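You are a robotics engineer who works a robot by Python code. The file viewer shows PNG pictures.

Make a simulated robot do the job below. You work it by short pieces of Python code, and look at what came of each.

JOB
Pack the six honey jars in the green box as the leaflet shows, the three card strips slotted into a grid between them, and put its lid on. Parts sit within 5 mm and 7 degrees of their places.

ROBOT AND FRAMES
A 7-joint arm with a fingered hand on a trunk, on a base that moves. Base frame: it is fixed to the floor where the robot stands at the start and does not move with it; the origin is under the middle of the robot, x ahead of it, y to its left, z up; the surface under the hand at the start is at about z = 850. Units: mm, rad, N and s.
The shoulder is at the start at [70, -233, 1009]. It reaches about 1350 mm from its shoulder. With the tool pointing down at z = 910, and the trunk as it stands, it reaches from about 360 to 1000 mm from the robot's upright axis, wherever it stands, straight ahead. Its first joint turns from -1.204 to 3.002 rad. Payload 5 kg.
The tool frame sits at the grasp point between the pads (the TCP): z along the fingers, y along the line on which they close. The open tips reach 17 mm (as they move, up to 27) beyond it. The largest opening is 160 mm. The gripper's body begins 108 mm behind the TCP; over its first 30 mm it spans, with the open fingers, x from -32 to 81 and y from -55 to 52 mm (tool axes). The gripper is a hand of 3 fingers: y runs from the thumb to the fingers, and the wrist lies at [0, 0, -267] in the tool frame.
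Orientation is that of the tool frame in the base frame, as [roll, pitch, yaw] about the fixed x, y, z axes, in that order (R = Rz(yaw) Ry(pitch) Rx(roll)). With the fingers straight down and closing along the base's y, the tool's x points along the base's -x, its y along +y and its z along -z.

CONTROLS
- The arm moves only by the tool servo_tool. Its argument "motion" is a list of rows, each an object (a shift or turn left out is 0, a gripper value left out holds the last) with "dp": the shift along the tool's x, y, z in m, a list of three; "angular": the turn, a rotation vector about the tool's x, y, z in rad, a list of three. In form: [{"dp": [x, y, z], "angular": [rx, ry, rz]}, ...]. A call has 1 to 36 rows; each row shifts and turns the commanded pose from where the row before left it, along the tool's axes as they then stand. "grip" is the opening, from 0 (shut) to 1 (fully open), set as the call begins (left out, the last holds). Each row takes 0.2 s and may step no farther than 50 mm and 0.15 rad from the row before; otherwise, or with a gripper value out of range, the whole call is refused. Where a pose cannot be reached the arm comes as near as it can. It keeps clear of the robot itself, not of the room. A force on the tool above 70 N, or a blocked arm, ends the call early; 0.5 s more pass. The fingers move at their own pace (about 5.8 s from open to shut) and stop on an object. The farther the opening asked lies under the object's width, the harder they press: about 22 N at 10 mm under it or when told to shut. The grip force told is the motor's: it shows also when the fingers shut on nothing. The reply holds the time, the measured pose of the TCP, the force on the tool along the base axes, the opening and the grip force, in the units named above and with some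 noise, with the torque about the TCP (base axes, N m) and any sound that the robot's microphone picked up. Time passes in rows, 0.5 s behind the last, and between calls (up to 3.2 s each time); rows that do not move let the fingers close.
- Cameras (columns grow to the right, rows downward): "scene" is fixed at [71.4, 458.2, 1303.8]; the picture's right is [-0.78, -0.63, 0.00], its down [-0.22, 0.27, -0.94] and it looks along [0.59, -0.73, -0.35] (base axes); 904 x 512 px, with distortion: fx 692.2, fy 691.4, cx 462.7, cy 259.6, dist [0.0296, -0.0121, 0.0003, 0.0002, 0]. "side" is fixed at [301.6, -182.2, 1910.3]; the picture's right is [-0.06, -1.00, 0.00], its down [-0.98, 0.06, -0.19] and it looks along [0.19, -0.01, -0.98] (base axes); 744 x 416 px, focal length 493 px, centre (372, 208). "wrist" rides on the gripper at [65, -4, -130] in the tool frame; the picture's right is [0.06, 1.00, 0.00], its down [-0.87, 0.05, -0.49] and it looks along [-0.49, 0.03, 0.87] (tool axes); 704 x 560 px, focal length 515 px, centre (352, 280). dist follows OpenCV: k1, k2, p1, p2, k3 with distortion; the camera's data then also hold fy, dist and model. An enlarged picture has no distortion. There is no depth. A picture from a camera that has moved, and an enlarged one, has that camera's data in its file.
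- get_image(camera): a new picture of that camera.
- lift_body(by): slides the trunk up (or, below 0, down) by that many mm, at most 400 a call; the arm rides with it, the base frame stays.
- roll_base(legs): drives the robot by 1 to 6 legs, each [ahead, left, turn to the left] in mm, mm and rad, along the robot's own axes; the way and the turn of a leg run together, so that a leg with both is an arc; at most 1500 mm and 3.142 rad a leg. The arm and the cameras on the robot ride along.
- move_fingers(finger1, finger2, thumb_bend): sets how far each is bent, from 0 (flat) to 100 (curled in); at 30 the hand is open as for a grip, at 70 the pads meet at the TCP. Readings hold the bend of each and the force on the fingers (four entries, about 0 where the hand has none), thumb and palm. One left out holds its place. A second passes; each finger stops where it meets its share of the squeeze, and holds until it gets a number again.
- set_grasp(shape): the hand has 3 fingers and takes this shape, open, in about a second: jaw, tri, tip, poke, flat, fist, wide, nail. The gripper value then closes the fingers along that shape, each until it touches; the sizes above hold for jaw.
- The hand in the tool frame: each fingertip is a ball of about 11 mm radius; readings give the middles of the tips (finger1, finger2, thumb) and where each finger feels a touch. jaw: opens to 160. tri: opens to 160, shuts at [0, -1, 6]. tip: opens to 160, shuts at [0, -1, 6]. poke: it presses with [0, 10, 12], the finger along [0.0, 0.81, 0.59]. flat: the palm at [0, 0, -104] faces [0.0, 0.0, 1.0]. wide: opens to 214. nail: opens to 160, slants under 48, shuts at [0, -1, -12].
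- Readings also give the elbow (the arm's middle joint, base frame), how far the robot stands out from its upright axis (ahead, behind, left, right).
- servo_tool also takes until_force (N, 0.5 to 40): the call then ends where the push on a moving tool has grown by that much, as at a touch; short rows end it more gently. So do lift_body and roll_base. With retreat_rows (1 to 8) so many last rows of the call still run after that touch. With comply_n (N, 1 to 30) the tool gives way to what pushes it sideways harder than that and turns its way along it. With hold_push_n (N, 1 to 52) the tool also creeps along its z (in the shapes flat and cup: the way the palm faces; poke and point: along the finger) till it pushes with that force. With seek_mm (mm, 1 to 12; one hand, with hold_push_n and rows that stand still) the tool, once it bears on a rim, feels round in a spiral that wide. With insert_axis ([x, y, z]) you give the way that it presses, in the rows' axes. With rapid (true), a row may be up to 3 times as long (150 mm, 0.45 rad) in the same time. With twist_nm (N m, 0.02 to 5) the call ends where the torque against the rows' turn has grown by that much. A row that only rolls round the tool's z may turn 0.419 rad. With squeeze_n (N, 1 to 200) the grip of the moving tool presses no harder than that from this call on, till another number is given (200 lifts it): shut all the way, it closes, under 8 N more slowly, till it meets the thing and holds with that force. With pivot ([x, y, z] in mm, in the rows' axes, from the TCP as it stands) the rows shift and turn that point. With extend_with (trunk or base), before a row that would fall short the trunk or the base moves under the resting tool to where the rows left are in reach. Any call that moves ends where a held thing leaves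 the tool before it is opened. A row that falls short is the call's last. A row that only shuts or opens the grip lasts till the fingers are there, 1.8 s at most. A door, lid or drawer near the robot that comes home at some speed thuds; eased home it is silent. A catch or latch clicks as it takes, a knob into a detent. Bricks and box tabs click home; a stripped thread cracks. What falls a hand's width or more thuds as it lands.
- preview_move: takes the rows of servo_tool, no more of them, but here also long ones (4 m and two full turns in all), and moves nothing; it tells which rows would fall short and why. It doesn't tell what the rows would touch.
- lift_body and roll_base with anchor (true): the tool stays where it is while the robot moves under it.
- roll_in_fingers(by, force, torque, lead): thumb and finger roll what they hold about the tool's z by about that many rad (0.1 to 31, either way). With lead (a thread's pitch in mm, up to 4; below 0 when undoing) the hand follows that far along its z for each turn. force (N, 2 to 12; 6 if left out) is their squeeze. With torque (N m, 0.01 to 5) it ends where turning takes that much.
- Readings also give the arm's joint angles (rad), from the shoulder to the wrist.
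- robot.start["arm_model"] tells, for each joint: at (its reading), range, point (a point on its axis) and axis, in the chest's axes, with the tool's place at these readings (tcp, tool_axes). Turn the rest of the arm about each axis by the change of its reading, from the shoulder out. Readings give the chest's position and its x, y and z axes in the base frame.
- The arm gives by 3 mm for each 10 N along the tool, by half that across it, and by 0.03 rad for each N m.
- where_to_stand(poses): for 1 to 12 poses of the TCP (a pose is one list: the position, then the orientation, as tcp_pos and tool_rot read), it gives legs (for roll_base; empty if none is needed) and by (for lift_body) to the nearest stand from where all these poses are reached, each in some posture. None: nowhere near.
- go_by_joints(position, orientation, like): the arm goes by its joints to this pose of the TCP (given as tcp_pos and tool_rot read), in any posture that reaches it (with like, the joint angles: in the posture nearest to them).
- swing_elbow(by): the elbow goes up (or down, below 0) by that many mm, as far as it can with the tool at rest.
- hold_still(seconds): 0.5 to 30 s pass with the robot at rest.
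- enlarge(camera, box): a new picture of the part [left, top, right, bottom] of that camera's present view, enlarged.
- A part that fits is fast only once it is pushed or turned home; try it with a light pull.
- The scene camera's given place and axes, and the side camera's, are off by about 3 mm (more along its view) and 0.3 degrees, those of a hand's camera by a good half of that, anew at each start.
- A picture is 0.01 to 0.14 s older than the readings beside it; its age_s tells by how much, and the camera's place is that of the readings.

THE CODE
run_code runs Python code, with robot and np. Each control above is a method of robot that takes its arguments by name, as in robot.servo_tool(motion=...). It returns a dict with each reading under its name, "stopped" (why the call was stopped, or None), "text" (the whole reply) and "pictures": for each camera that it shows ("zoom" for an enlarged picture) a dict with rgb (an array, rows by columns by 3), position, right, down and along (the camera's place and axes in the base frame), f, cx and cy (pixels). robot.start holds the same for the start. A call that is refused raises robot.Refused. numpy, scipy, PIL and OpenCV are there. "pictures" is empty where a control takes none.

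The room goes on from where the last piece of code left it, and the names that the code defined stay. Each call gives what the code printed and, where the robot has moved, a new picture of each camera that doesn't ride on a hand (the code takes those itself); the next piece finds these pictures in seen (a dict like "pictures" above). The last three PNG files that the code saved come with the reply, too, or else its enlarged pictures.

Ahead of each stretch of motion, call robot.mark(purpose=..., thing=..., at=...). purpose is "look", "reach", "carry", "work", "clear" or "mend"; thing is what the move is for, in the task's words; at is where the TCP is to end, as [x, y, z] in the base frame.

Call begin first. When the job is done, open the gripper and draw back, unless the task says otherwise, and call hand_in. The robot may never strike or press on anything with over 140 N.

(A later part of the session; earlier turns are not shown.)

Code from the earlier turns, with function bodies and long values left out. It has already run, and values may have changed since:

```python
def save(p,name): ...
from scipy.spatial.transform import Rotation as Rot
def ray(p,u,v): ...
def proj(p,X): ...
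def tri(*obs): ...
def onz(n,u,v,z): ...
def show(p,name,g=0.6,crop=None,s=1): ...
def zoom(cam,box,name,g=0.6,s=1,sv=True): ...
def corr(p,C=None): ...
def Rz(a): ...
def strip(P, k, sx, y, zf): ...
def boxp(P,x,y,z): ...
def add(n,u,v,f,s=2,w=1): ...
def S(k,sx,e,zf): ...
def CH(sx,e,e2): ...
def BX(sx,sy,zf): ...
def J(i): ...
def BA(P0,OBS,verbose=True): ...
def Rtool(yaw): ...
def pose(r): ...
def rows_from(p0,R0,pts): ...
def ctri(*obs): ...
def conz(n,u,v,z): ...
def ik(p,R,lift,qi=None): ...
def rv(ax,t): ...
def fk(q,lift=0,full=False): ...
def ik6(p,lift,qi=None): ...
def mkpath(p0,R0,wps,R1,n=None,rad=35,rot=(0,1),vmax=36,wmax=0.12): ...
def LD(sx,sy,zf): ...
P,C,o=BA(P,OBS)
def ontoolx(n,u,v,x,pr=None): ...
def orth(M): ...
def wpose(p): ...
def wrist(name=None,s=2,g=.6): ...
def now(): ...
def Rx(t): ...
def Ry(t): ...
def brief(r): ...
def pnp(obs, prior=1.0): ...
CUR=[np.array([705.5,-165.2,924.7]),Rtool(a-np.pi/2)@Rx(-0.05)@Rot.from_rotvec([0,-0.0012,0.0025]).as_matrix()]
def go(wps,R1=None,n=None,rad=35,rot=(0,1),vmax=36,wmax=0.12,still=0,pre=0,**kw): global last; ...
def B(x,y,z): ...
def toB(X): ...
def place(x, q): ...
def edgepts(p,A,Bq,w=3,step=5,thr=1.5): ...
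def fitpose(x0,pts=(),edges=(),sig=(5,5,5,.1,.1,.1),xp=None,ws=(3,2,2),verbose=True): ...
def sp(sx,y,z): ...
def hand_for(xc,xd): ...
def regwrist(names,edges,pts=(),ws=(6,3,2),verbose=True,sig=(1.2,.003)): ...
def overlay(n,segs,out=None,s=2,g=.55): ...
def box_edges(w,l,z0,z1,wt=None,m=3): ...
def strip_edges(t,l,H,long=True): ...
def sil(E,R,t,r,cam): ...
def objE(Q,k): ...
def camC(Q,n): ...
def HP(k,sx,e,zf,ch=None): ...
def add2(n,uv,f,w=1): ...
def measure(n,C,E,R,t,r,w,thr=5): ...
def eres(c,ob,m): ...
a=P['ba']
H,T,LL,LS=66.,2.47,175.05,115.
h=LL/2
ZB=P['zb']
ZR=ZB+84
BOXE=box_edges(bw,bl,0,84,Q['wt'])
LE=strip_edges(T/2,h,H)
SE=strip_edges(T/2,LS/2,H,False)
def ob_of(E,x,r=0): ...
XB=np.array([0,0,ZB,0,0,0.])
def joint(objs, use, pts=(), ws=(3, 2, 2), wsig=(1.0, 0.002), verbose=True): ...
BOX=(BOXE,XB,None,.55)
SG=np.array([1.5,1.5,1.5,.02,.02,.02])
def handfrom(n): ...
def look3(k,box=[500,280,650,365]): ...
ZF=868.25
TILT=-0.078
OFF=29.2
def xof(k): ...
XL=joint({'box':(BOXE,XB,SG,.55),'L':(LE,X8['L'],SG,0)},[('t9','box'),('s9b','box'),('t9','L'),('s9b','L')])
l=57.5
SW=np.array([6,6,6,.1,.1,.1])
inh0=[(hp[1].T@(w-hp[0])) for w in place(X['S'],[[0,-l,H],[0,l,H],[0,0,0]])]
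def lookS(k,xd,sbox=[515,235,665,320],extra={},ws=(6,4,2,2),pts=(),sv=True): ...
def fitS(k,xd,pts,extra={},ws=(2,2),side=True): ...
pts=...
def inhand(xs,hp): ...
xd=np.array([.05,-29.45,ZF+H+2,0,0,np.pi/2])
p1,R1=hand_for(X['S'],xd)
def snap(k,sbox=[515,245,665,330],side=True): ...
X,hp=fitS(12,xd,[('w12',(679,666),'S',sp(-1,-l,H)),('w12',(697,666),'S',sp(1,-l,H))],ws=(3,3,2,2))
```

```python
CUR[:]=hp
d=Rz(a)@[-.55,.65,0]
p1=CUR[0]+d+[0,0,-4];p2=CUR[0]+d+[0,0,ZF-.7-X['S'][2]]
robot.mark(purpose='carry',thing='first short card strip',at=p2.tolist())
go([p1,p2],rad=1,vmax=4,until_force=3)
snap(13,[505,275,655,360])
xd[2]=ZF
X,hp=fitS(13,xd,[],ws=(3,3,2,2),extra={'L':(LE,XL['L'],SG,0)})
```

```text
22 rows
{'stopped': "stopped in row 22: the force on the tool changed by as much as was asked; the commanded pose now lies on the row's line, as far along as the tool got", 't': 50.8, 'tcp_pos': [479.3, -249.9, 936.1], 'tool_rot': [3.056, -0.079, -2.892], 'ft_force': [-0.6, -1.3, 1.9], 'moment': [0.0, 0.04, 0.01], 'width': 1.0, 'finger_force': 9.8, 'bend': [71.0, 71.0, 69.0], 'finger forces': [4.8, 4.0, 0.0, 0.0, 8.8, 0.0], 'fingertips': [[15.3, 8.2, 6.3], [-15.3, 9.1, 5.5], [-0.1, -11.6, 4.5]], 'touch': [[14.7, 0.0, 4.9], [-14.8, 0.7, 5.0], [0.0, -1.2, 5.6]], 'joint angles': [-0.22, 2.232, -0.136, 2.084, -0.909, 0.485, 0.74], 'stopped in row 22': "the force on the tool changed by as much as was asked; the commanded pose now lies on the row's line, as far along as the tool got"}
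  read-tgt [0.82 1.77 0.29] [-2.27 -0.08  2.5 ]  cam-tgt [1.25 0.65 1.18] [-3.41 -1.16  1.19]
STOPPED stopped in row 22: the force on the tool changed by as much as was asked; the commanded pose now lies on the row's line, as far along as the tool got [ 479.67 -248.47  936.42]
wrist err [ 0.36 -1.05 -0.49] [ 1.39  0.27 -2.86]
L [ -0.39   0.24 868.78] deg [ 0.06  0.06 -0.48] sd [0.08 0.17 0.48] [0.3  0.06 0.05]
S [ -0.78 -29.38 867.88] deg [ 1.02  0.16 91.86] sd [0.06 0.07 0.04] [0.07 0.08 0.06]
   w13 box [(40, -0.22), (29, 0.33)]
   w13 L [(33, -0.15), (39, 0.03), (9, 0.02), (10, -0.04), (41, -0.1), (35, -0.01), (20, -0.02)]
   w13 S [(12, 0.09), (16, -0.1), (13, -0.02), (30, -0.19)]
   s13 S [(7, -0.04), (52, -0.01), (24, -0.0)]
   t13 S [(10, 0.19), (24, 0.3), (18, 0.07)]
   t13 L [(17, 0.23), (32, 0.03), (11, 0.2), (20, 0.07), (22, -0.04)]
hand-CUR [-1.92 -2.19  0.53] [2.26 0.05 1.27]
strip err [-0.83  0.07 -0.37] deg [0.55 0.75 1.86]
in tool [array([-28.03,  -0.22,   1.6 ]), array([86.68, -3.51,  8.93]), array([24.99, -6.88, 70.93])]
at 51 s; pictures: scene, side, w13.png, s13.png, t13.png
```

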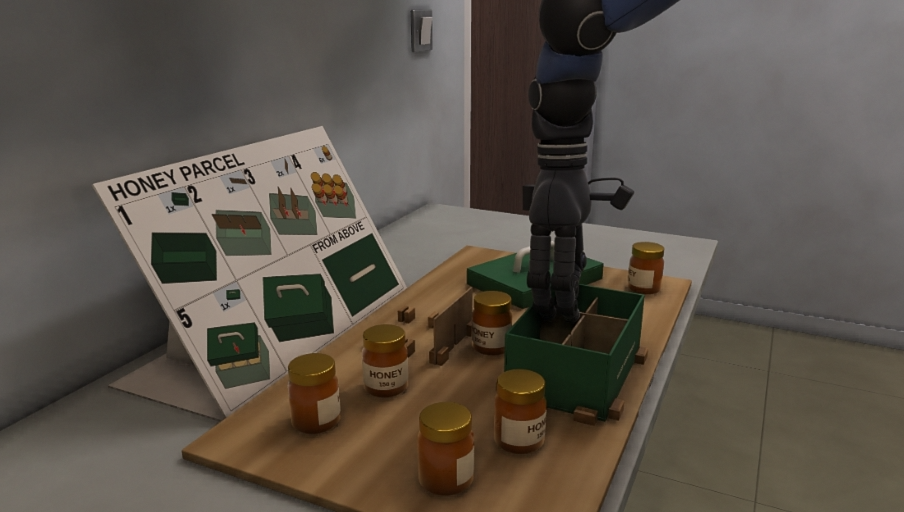

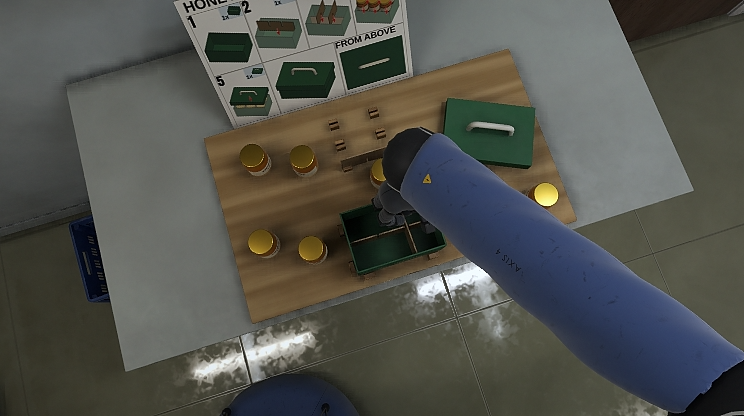

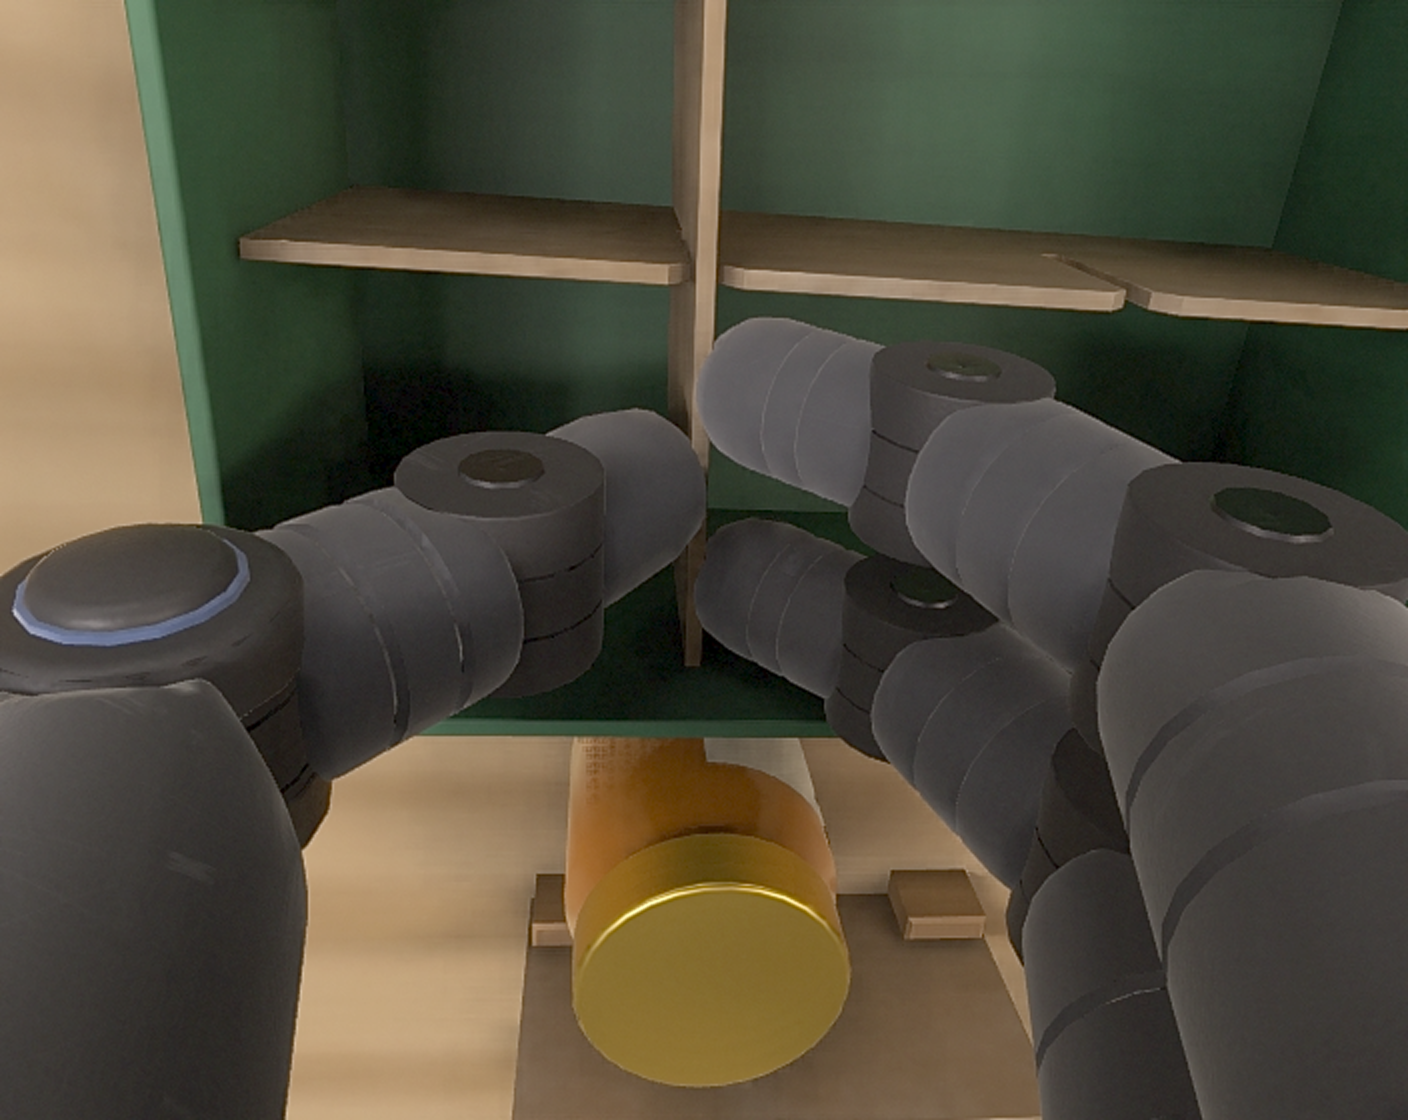

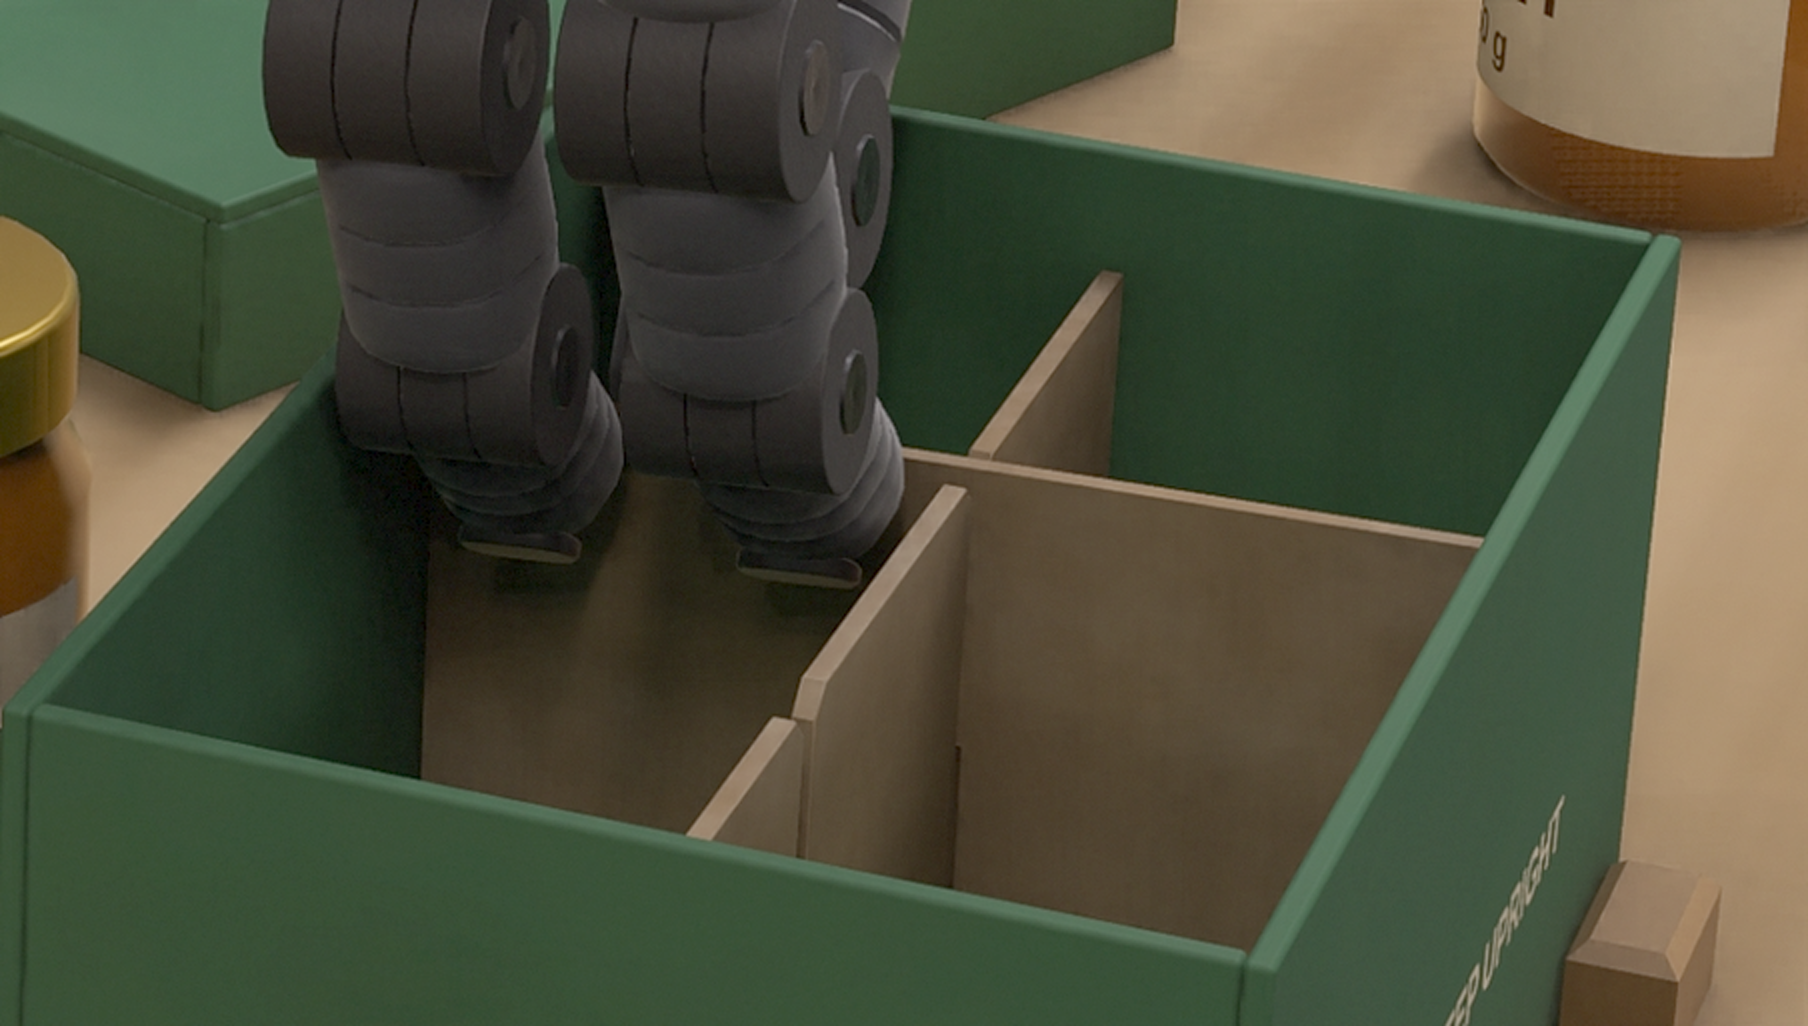

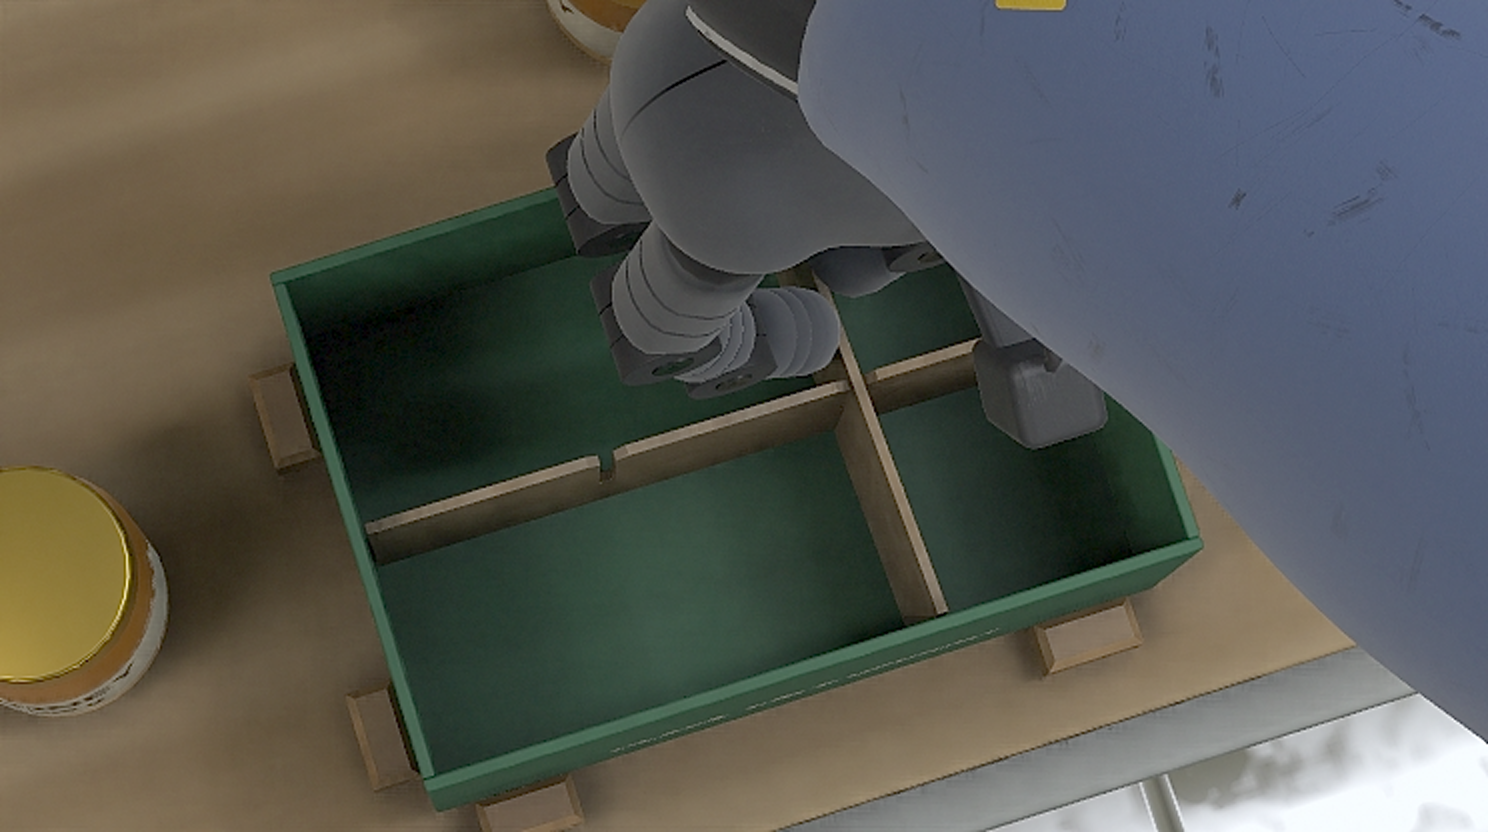

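```python
CUR[:]=hp
go([CUR[0]+Rz(a)@[0,-.8,0]],Rz(-.008)@CUR[1],n=2)
zoom('side',[332,182,456,278],'t14',sv=False);zoom('scene',[505,275,655,360],'s14',sv=False)
SF=np.array([1.5,1.5,.1,.01,.01,.03]);SB=np.array([1.5,1.5,.05,.0003,.0003,.01])
G=joint({'box':(BOXE,XB,SB,.55),'L':(LE,np.r_[X['L'][:2],ZF,X['L'][3:]],SF,0),'S':(SE,np.r_[X['S'][:2],ZF,0,0,np.radians(90.8)],SF,0)},[(n,k) for n in['t14','s14'] for k in['box','L','S']],ws=(3,2,2))
```

```text
2 rows
{'stopped': None, 't': 51.4, 'tcp_pos': [478.5, -250.8, 937.1], 'tool_rot': [3.053, -0.078, -2.898], 'ft_force': [-0.6, 0.1, 2.2], 'moment': [0.04, -0.03, 0.02], 'width': 1.0, 'finger_force': 10.1, 'bend': [71.0, 71.0, 69.0], 'finger forces': [4.7, 4.2, 0.1, 0.1, 8.6, 0.0], 'fingertips': [[15.3, 8.2, 6.3], [-15.3, 9.1, 5.5], [-0.1, -11.6, 4.5]], 'touch': [[14.6, 0.6, 5.0], [-15.1, 0.8, 4.6], [-0.2, -2.3, 5.3]], 'joint angles': [-0.216, 2.229, -0.138, 2.082, -0.911, 0.485, 0.745]}
  read-tgt [-0.02  1.03  0.15] [-2.96 -1.06  1.87]  cam-tgt [ 0.67 -0.21 -1.82] [-2.52 -1.47  0.86]
wrist err [0. 0. 0.] [0. 0. 0.]
box [ -0.38   0.14 864.28] deg [-0.    0.01 -0.1 ] sd [0.03 0.05 0.03] [0.01 0.01 0.02]
L [ -0.43   0.04 868.21] deg [-0.08  0.08 -0.58] sd [0.06 0.32 0.08] [0.11 0.06 0.05]
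S [ -0.86 -29.18 867.64] deg [ 1.4  -0.35 91.55] sd [0.06 0.1  0.04] [0.09 0.11 0.12]
   t14 box [(10, -0.0), (57, 0.05), (6, 0.07), (74, 0.07), (29, -0.29), (39, 0.07)]
   t14 L [(15, 0.02), (32, -0.01), (11, -0.05), (20, -0.07), (22, 0.0)]
   t14 S [(10, 0.03), (24, 0.03), (18, -0.02)]
   s14 box [(58, -0.01), (61, -0.04), (75, -0.08), (39, 0.17), (80, -0.05)]
   s14 L [(18, -0.0), (21, 0.03), (22, -0.03), (15, 0.05)]
   s14 S [(7, -0.1), (52, -0.03), (25, 0.0)]
at 51 s; pictures: scene, side, 136_zoom.png, 137_zoom.png
```

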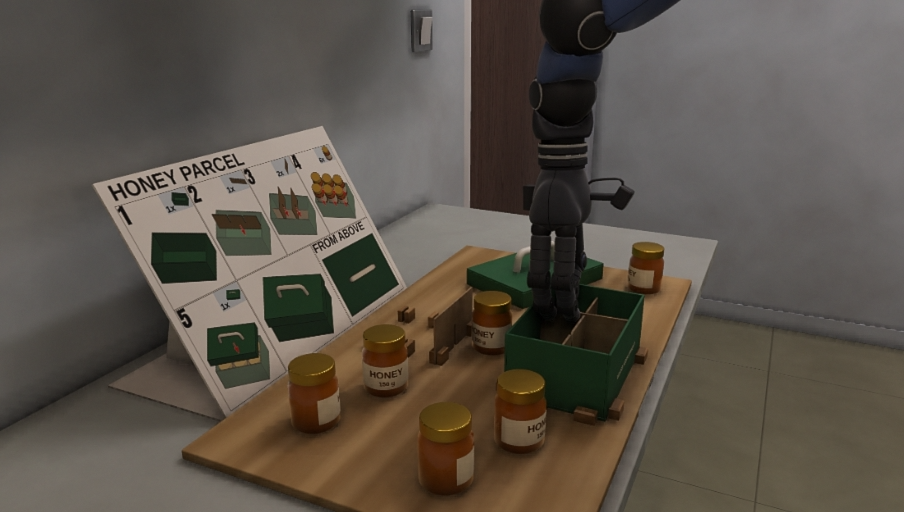

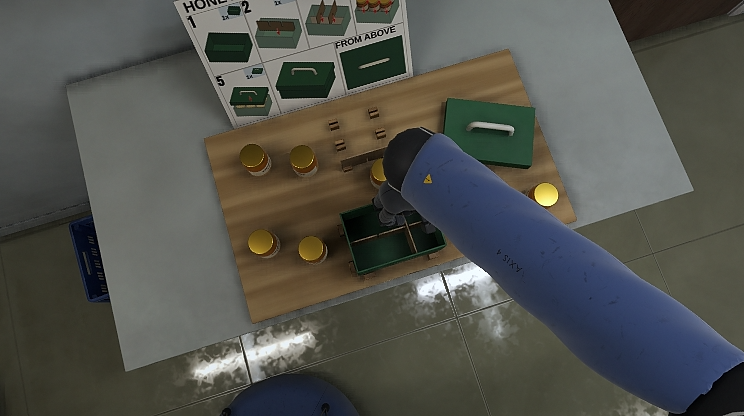

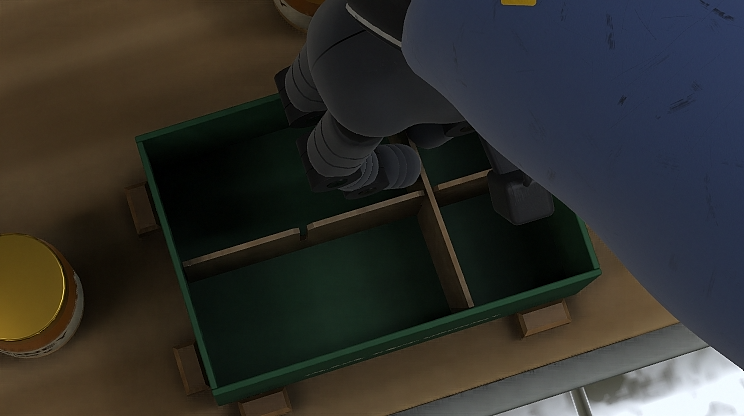

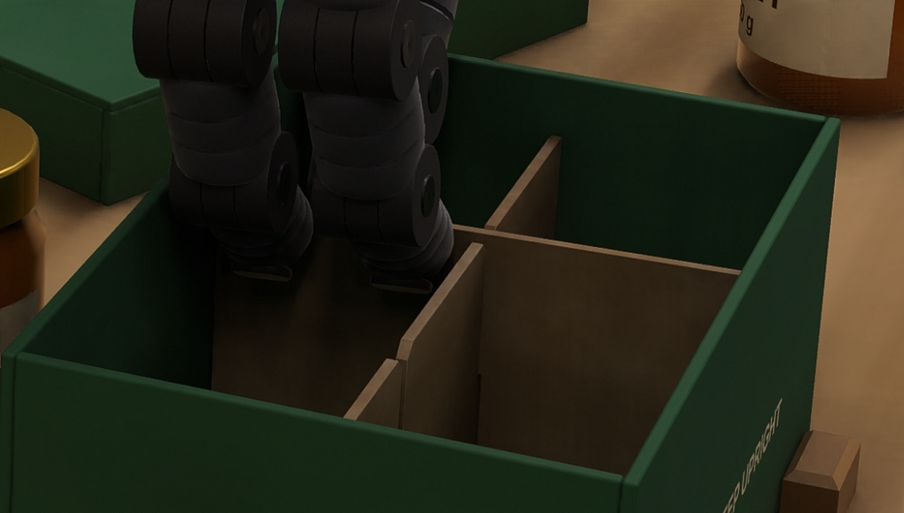

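```python
robot.mark(purpose='clear',thing='first short card strip',at=(CUR[0]+[0,0,50]).tolist())
last=robot.servo_tool(motion=[{}]*2,grip=14/160);brief(last)
tgt=np.array([P['Ax'],P['Ay'],ZB+59.5])+Rz(a)@[-.4,OFF,0]
robot.mark(purpose='reach',thing='second short card strip',at=tgt.tolist())
go([np.r_[CUR[0][:2],1000],np.r_[tgt[:2],995],tgt],Rtool(a-np.pi/2)@Rx(TILT),rad=[30,35],vmax=26,rot=(.15,.85),wmax=.14)
wrist('w15');zoom('scene',[385,270,535,355],'s15',s=2);zoom('side',[332,182,456,278],'t15',s=2);zoom('scene',[500,280,650,365],'s15b',sv=False)
LIDE=box_edges(66,96.1,0,29);XD=np.r_[toB([P['dx'],P['dy'],ZB]),0,0,P['da']-a]
G=joint({'box':(BOXE,G['box'],SB,.55),'L':(LE,G['L'],SF,0),'S':(SE,np.r_[G['S'][:2],ZF,0,0,np.radians(91.5)],SF,0)},[(n,k) for n in['t15','s15b'] for k in['box','L','S']],ws=(3,2,2))
```

```text
{'stopped': None, 't': 52.7, 'tcp_pos': [477.5, -251.8, 936.0], 'tool_rot': [3.053, -0.08, -2.898], 'ft_force': [0.4, 0.1, -0.4], 'mean force': [-0.23, -0.17, 0.75], 'moment': [0.01, 0.01, 0.01], 'width': 15.4, 'finger_force': 0.1, 'bend': [67.0, 67.0, 66.0], 'finger forces': [0.1, 0.1, 0.0, 0.0, 0.0, 0.0], 'fingertips': [[15.4, 17.4, 5.9], [-14.8, 17.3, 6.6], [0.2, -19.2, 4.0]], 'joint angles': [-0.216, 2.229, -0.14, 2.082, -0.911, 0.485, 0.745]}
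21 rows
{'stopped': None, 't': 57.4, 'tcp_pos': [600.0, -162.4, 923.5], 'tool_rot': [3.061, 0.001, 1.808], 'ft_force': [-0.9, -0.5, -0.9], 'moment': [-0.01, 0.03, -0.01], 'width': 15.4, 'finger_force': 0.0, 'bend': [67.0, 67.0, 66.0], 'finger forces': [0.0, 0.0, 0.0, 0.1, 0.1, 0.0], 'fingertips': [[15.4, 17.4, 5.9], [-14.8, 17.3, 6.6], [0.2, -19.2, 4.0]], 'joint angles': [-0.536, 2.227, 0.255, 1.967, -0.951, 0.3, 2.435]}
  read-tgt [-0.38 -1.06 -0.27] [-2.59 -1.54  6.8 ]  cam-tgt [ 1.71 -1.04 -0.12] [-2.91 -0.62  3.51]
wrist err [0. 0. 0.] [0. 0. 0.]
box [ -0.4    0.08 864.27] deg [-0.    0.01 -0.12] sd [0.03 0.05 0.03] [0.01 0.01 0.01]
L [ -0.41  -0.32 868.17] deg [-0.02  0.04 -0.55] sd [0.05 0.31 0.08] [0.11 0.05 0.05]
S [ -0.58 -28.76 868.35] deg [ 0.71 -0.71 91.3 ] sd [0.05 0.06 0.04] [0.07 0.07 0.07]
   t15 box [(15, -0.15), (54, 0.03), (6, 0.15), (75, 0.08), (49, -0.37), (39, 0.07)]
   t15 L [(20, -0.0), (32, 0.0), (16, -0.04), (20, -0.06), (22, -0.02)]
   t15 S [(23, -0.01), (24, -0.01), (18, -0.02), (19, -0.01)]
   s15b box [(75, -0.07), (60, 0.01), (75, -0.02), (68, 0.21), (33, -0.03), (80, -0.02)]
   s15b L [(20, -0.0), (21, 0.01), (22, 0.03), (15, 0.01)]
   s15b S [(52, 0.03), (51, 0.02), (39, 0.0)]
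at 57 s; pictures: scene, side, w15.png, s15.png, t15.png
```

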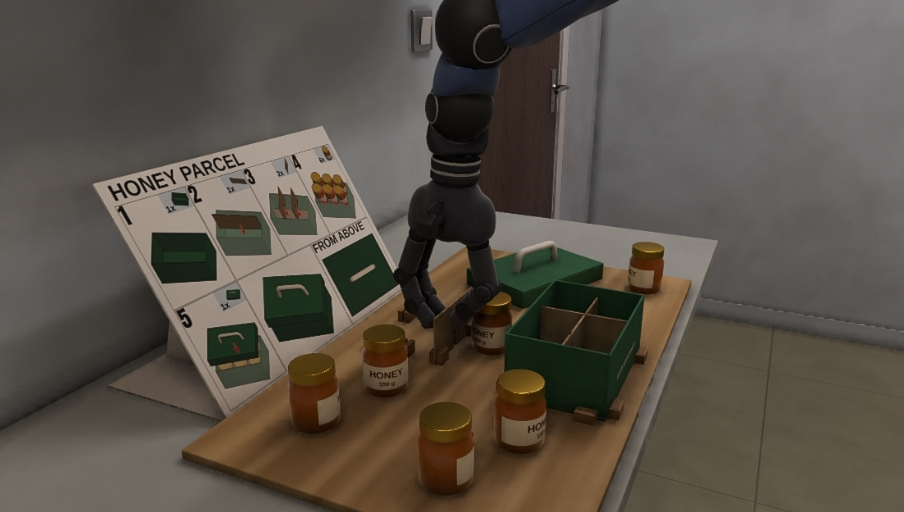

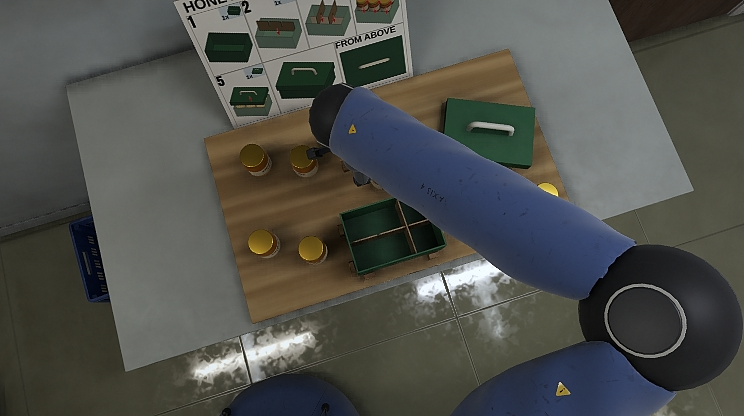

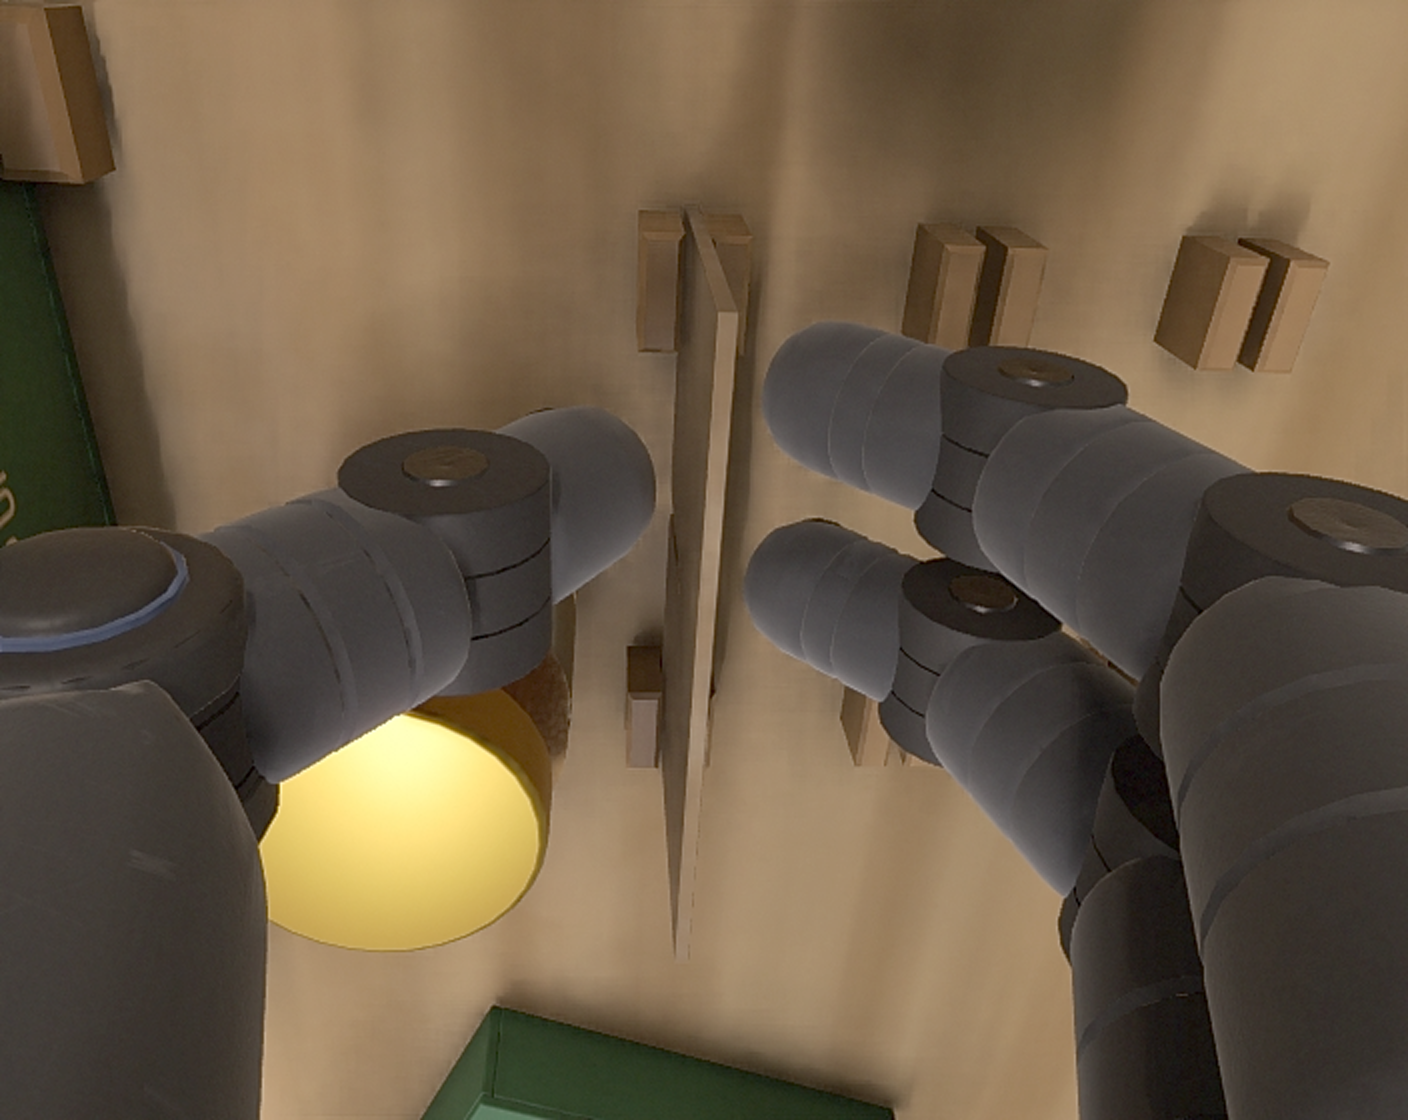

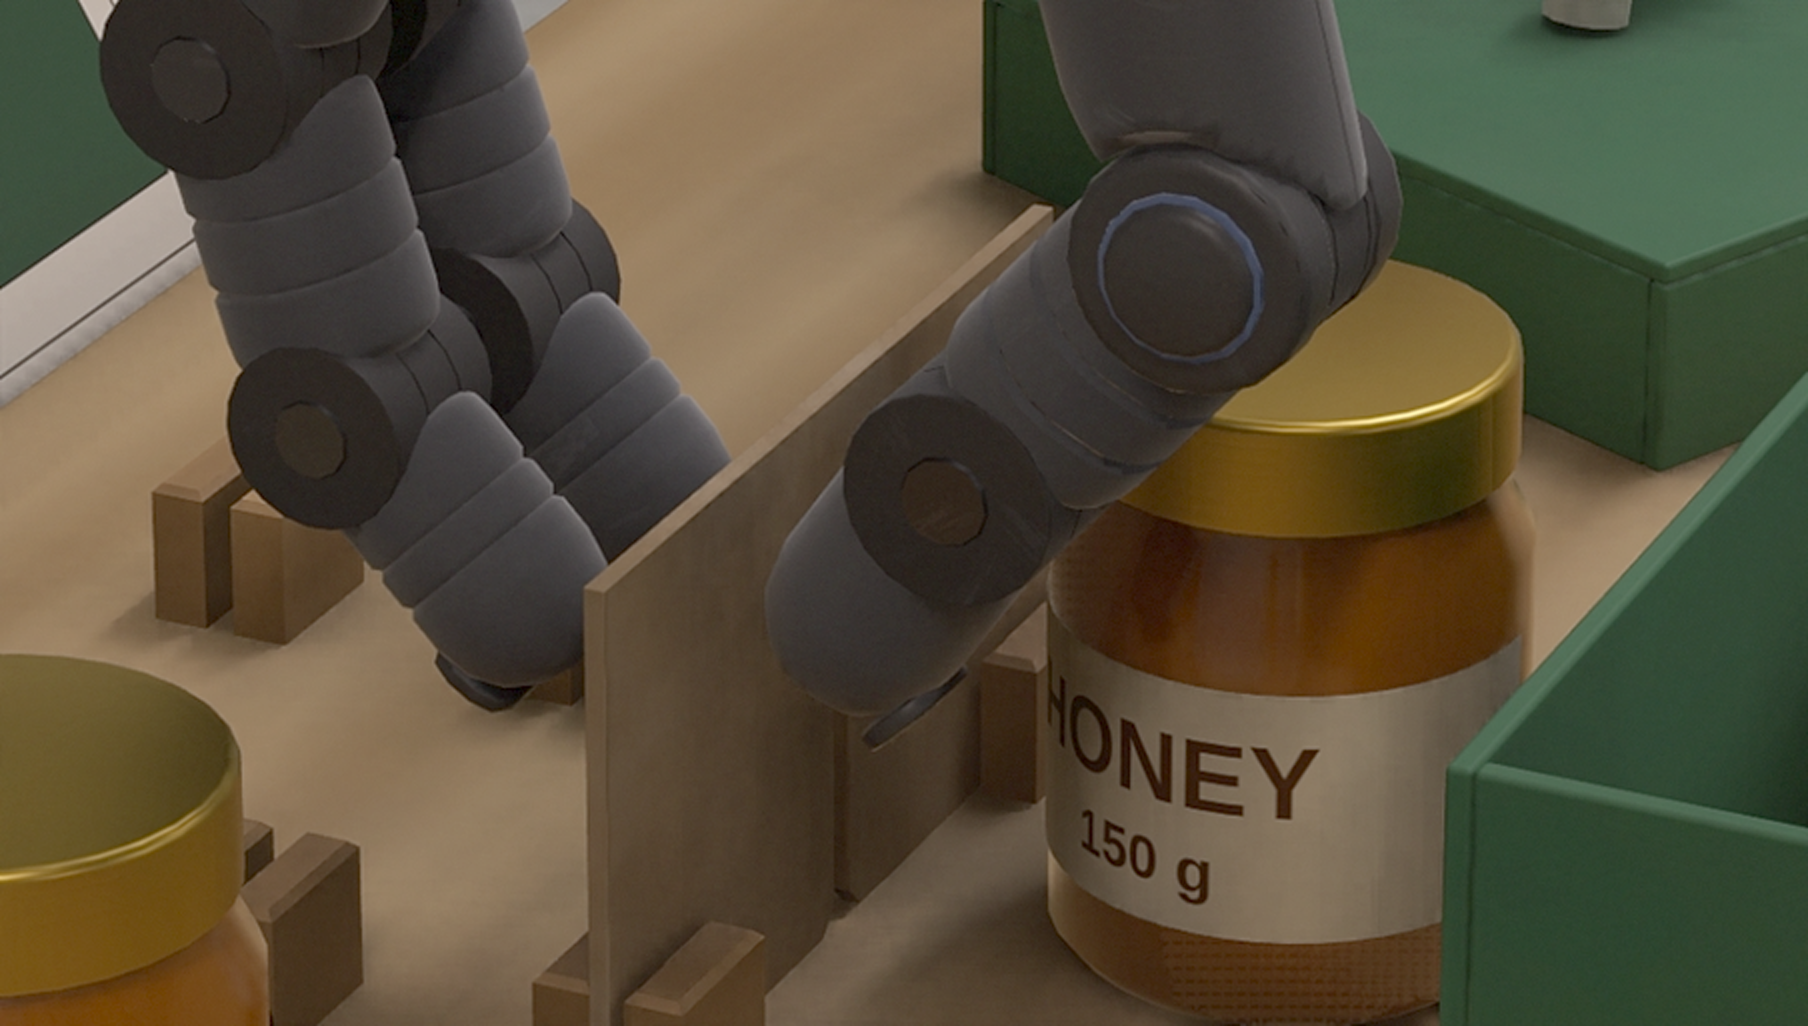

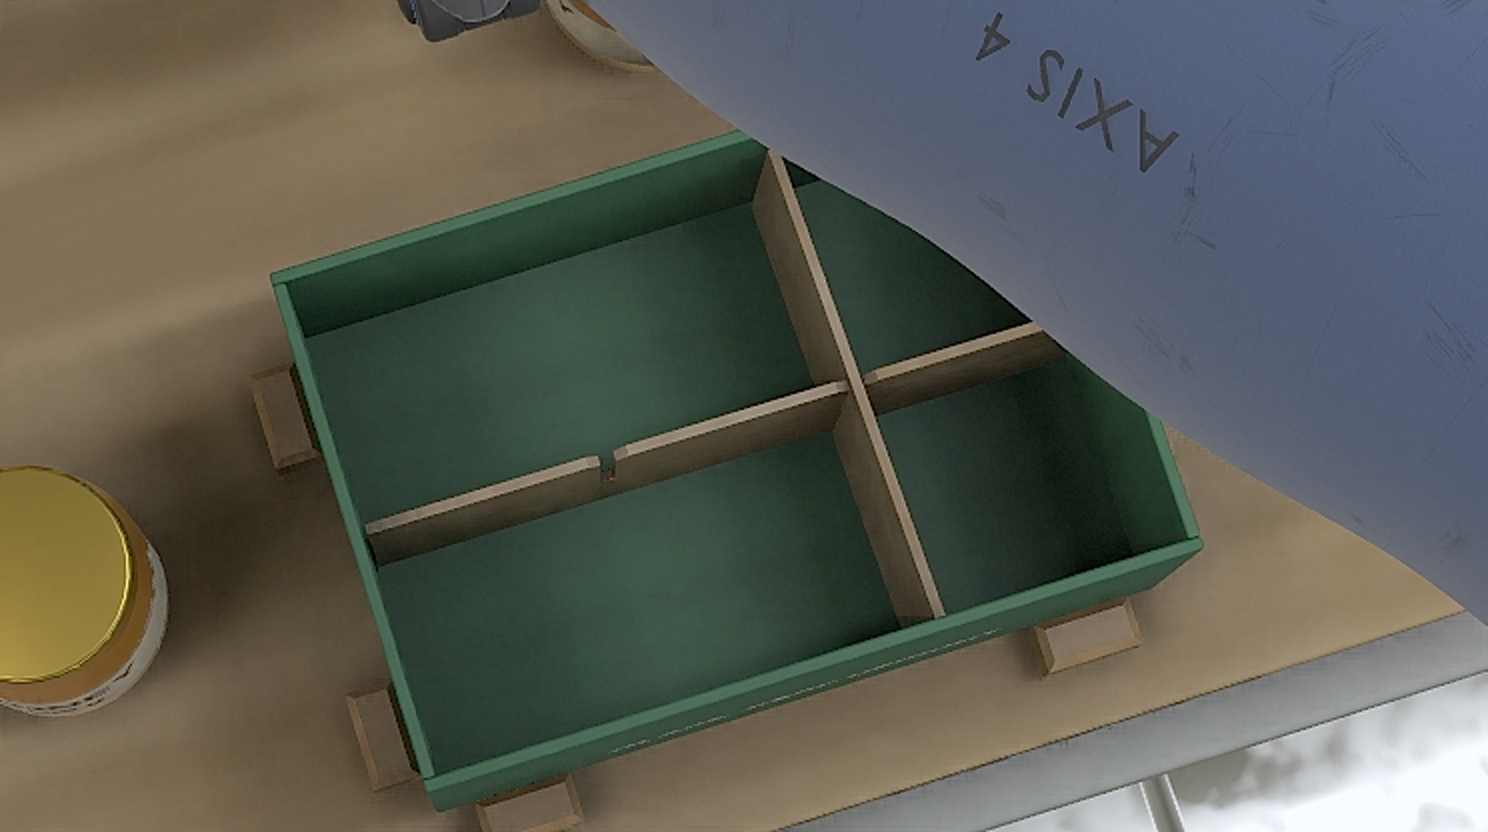

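```python
BOX=(BOXE,G['box'],None,.55);XS1=G['S'].copy();XL['L']=G['L'].copy();XL['L'][1]=-.1
joint({'A':(SE,xof('A'),None,0),'D':(LIDE,XD,None,.55),'box':BOX},[('w15','A'),('w15','D'),('w15','box')],pts=[('w15',(718,312),'A',sp(-1,l,H)),('w15',(738,313),'A',sp(1,l,H)),('w15',(686,205),'A',sp(-1,l,0)),('w15',(675,958),'A',sp(-1,-l,H)),('w15',(494,1005),'D',[-66,96.1,0])],ws=(2,2))
hp=handfrom('w15');e=Rz(a).T@(hp[0]-tgt);print('hand-tgt',e,1000*Rz(a).T@Rot.from_matrix(hp[1]@CUR[1].T).as_rotvec())
assert abs(e[1])<1.2
CUR[:]=hp;HG=hp
last=robot.servo_tool(motion=[{}]*6,grip=0,squeeze_n=10);brief(last)
wrist('w16')
robot.mark(purpose='carry',thing='second short card strip',at=B(-29.4,29.5,927.5).tolist())
go([CUR[0]+[0,0,26]],vmax=4,until_force=5)
wrist('w17');
```

```text
wrist err [-1.14 -0.94 -0.21] [ 0.03 -1.92  0.12]
   w15 A [(14, -0.08), (14, -0.05), (16, 0.05), (18, 0.42), (37, -0.16), (8, -0.03)]
   w15 D [(10, -0.09), (39, 0.06)]
   w15 box [(27, 0.07)]
   pts [0.2, 0.1, 1.1, 2.2, 1.2]
hand-tgt [-0.04 -0.58 -0.51] [-0.33 -1.3  -4.6 ]
{'stopped': None, 't': 59.5, 'tcp_pos': [600.1, -162.3, 923.6], 'tool_rot': [3.061, 0.0, 1.809], 'ft_force': [-0.1, 0.6, 0.1], 'mean force': [0.1, -0.04, 0.25], 'moment': [-0.01, -0.04, 0.01], 'width': 0.0, 'finger_force': 10.3, 'bend': [71.0, 71.0, 70.0], 'finger forces': [3.6, 4.9, 0.0, 0.1, 8.4, 0.0], 'fingertips': [[15.4, 9.5, 5.8], [-16.0, 9.3, 6.5], [0.2, -12.9, 4.0]], 'touch': [[14.9, 0.7, 4.4], [-14.3, -0.3, 5.8], [0.1, -2.6, 5.4]], 'joint angles': [-0.536, 2.227, 0.255, 1.969, -0.951, 0.3, 2.435]}
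9 rows
{'stopped': None, 't': 61.6, 'tcp_pos': [600.0, -162.3, 948.6], 'tool_rot': [3.06, 0.0, 1.809], 'ft_force': [-0.5, 0.1, -0.1], 'moment': [0.02, -0.03, -0.01], 'width': 0.0, 'finger_force': 10.0, 'bend': [71.0, 71.0, 70.0], 'finger forces': [4.0, 4.7, 0.1, 0.0, 8.7, 0.1], 'fingertips': [[15.4, 9.5, 5.8], [-14.7, 7.9, 6.1], [0.2, -12.9, 4.0]], 'touch': [[14.8, 1.3, 4.7], [-15.2, -0.7, 6.0], [-0.5, -2.0, 4.7]], 'joint angles': [-0.496, 2.236, 0.257, 1.965, -0.977, 0.335, 2.429]}
  read-tgt [-0.48 -0.39 -0.66] [-2.29  0.22  1.33]  cam-tgt [0.66 0.79 0.43] [-2.45 -0.33  0.01]
at 62 s; pictures: scene, side, w16.png, w17.png
```

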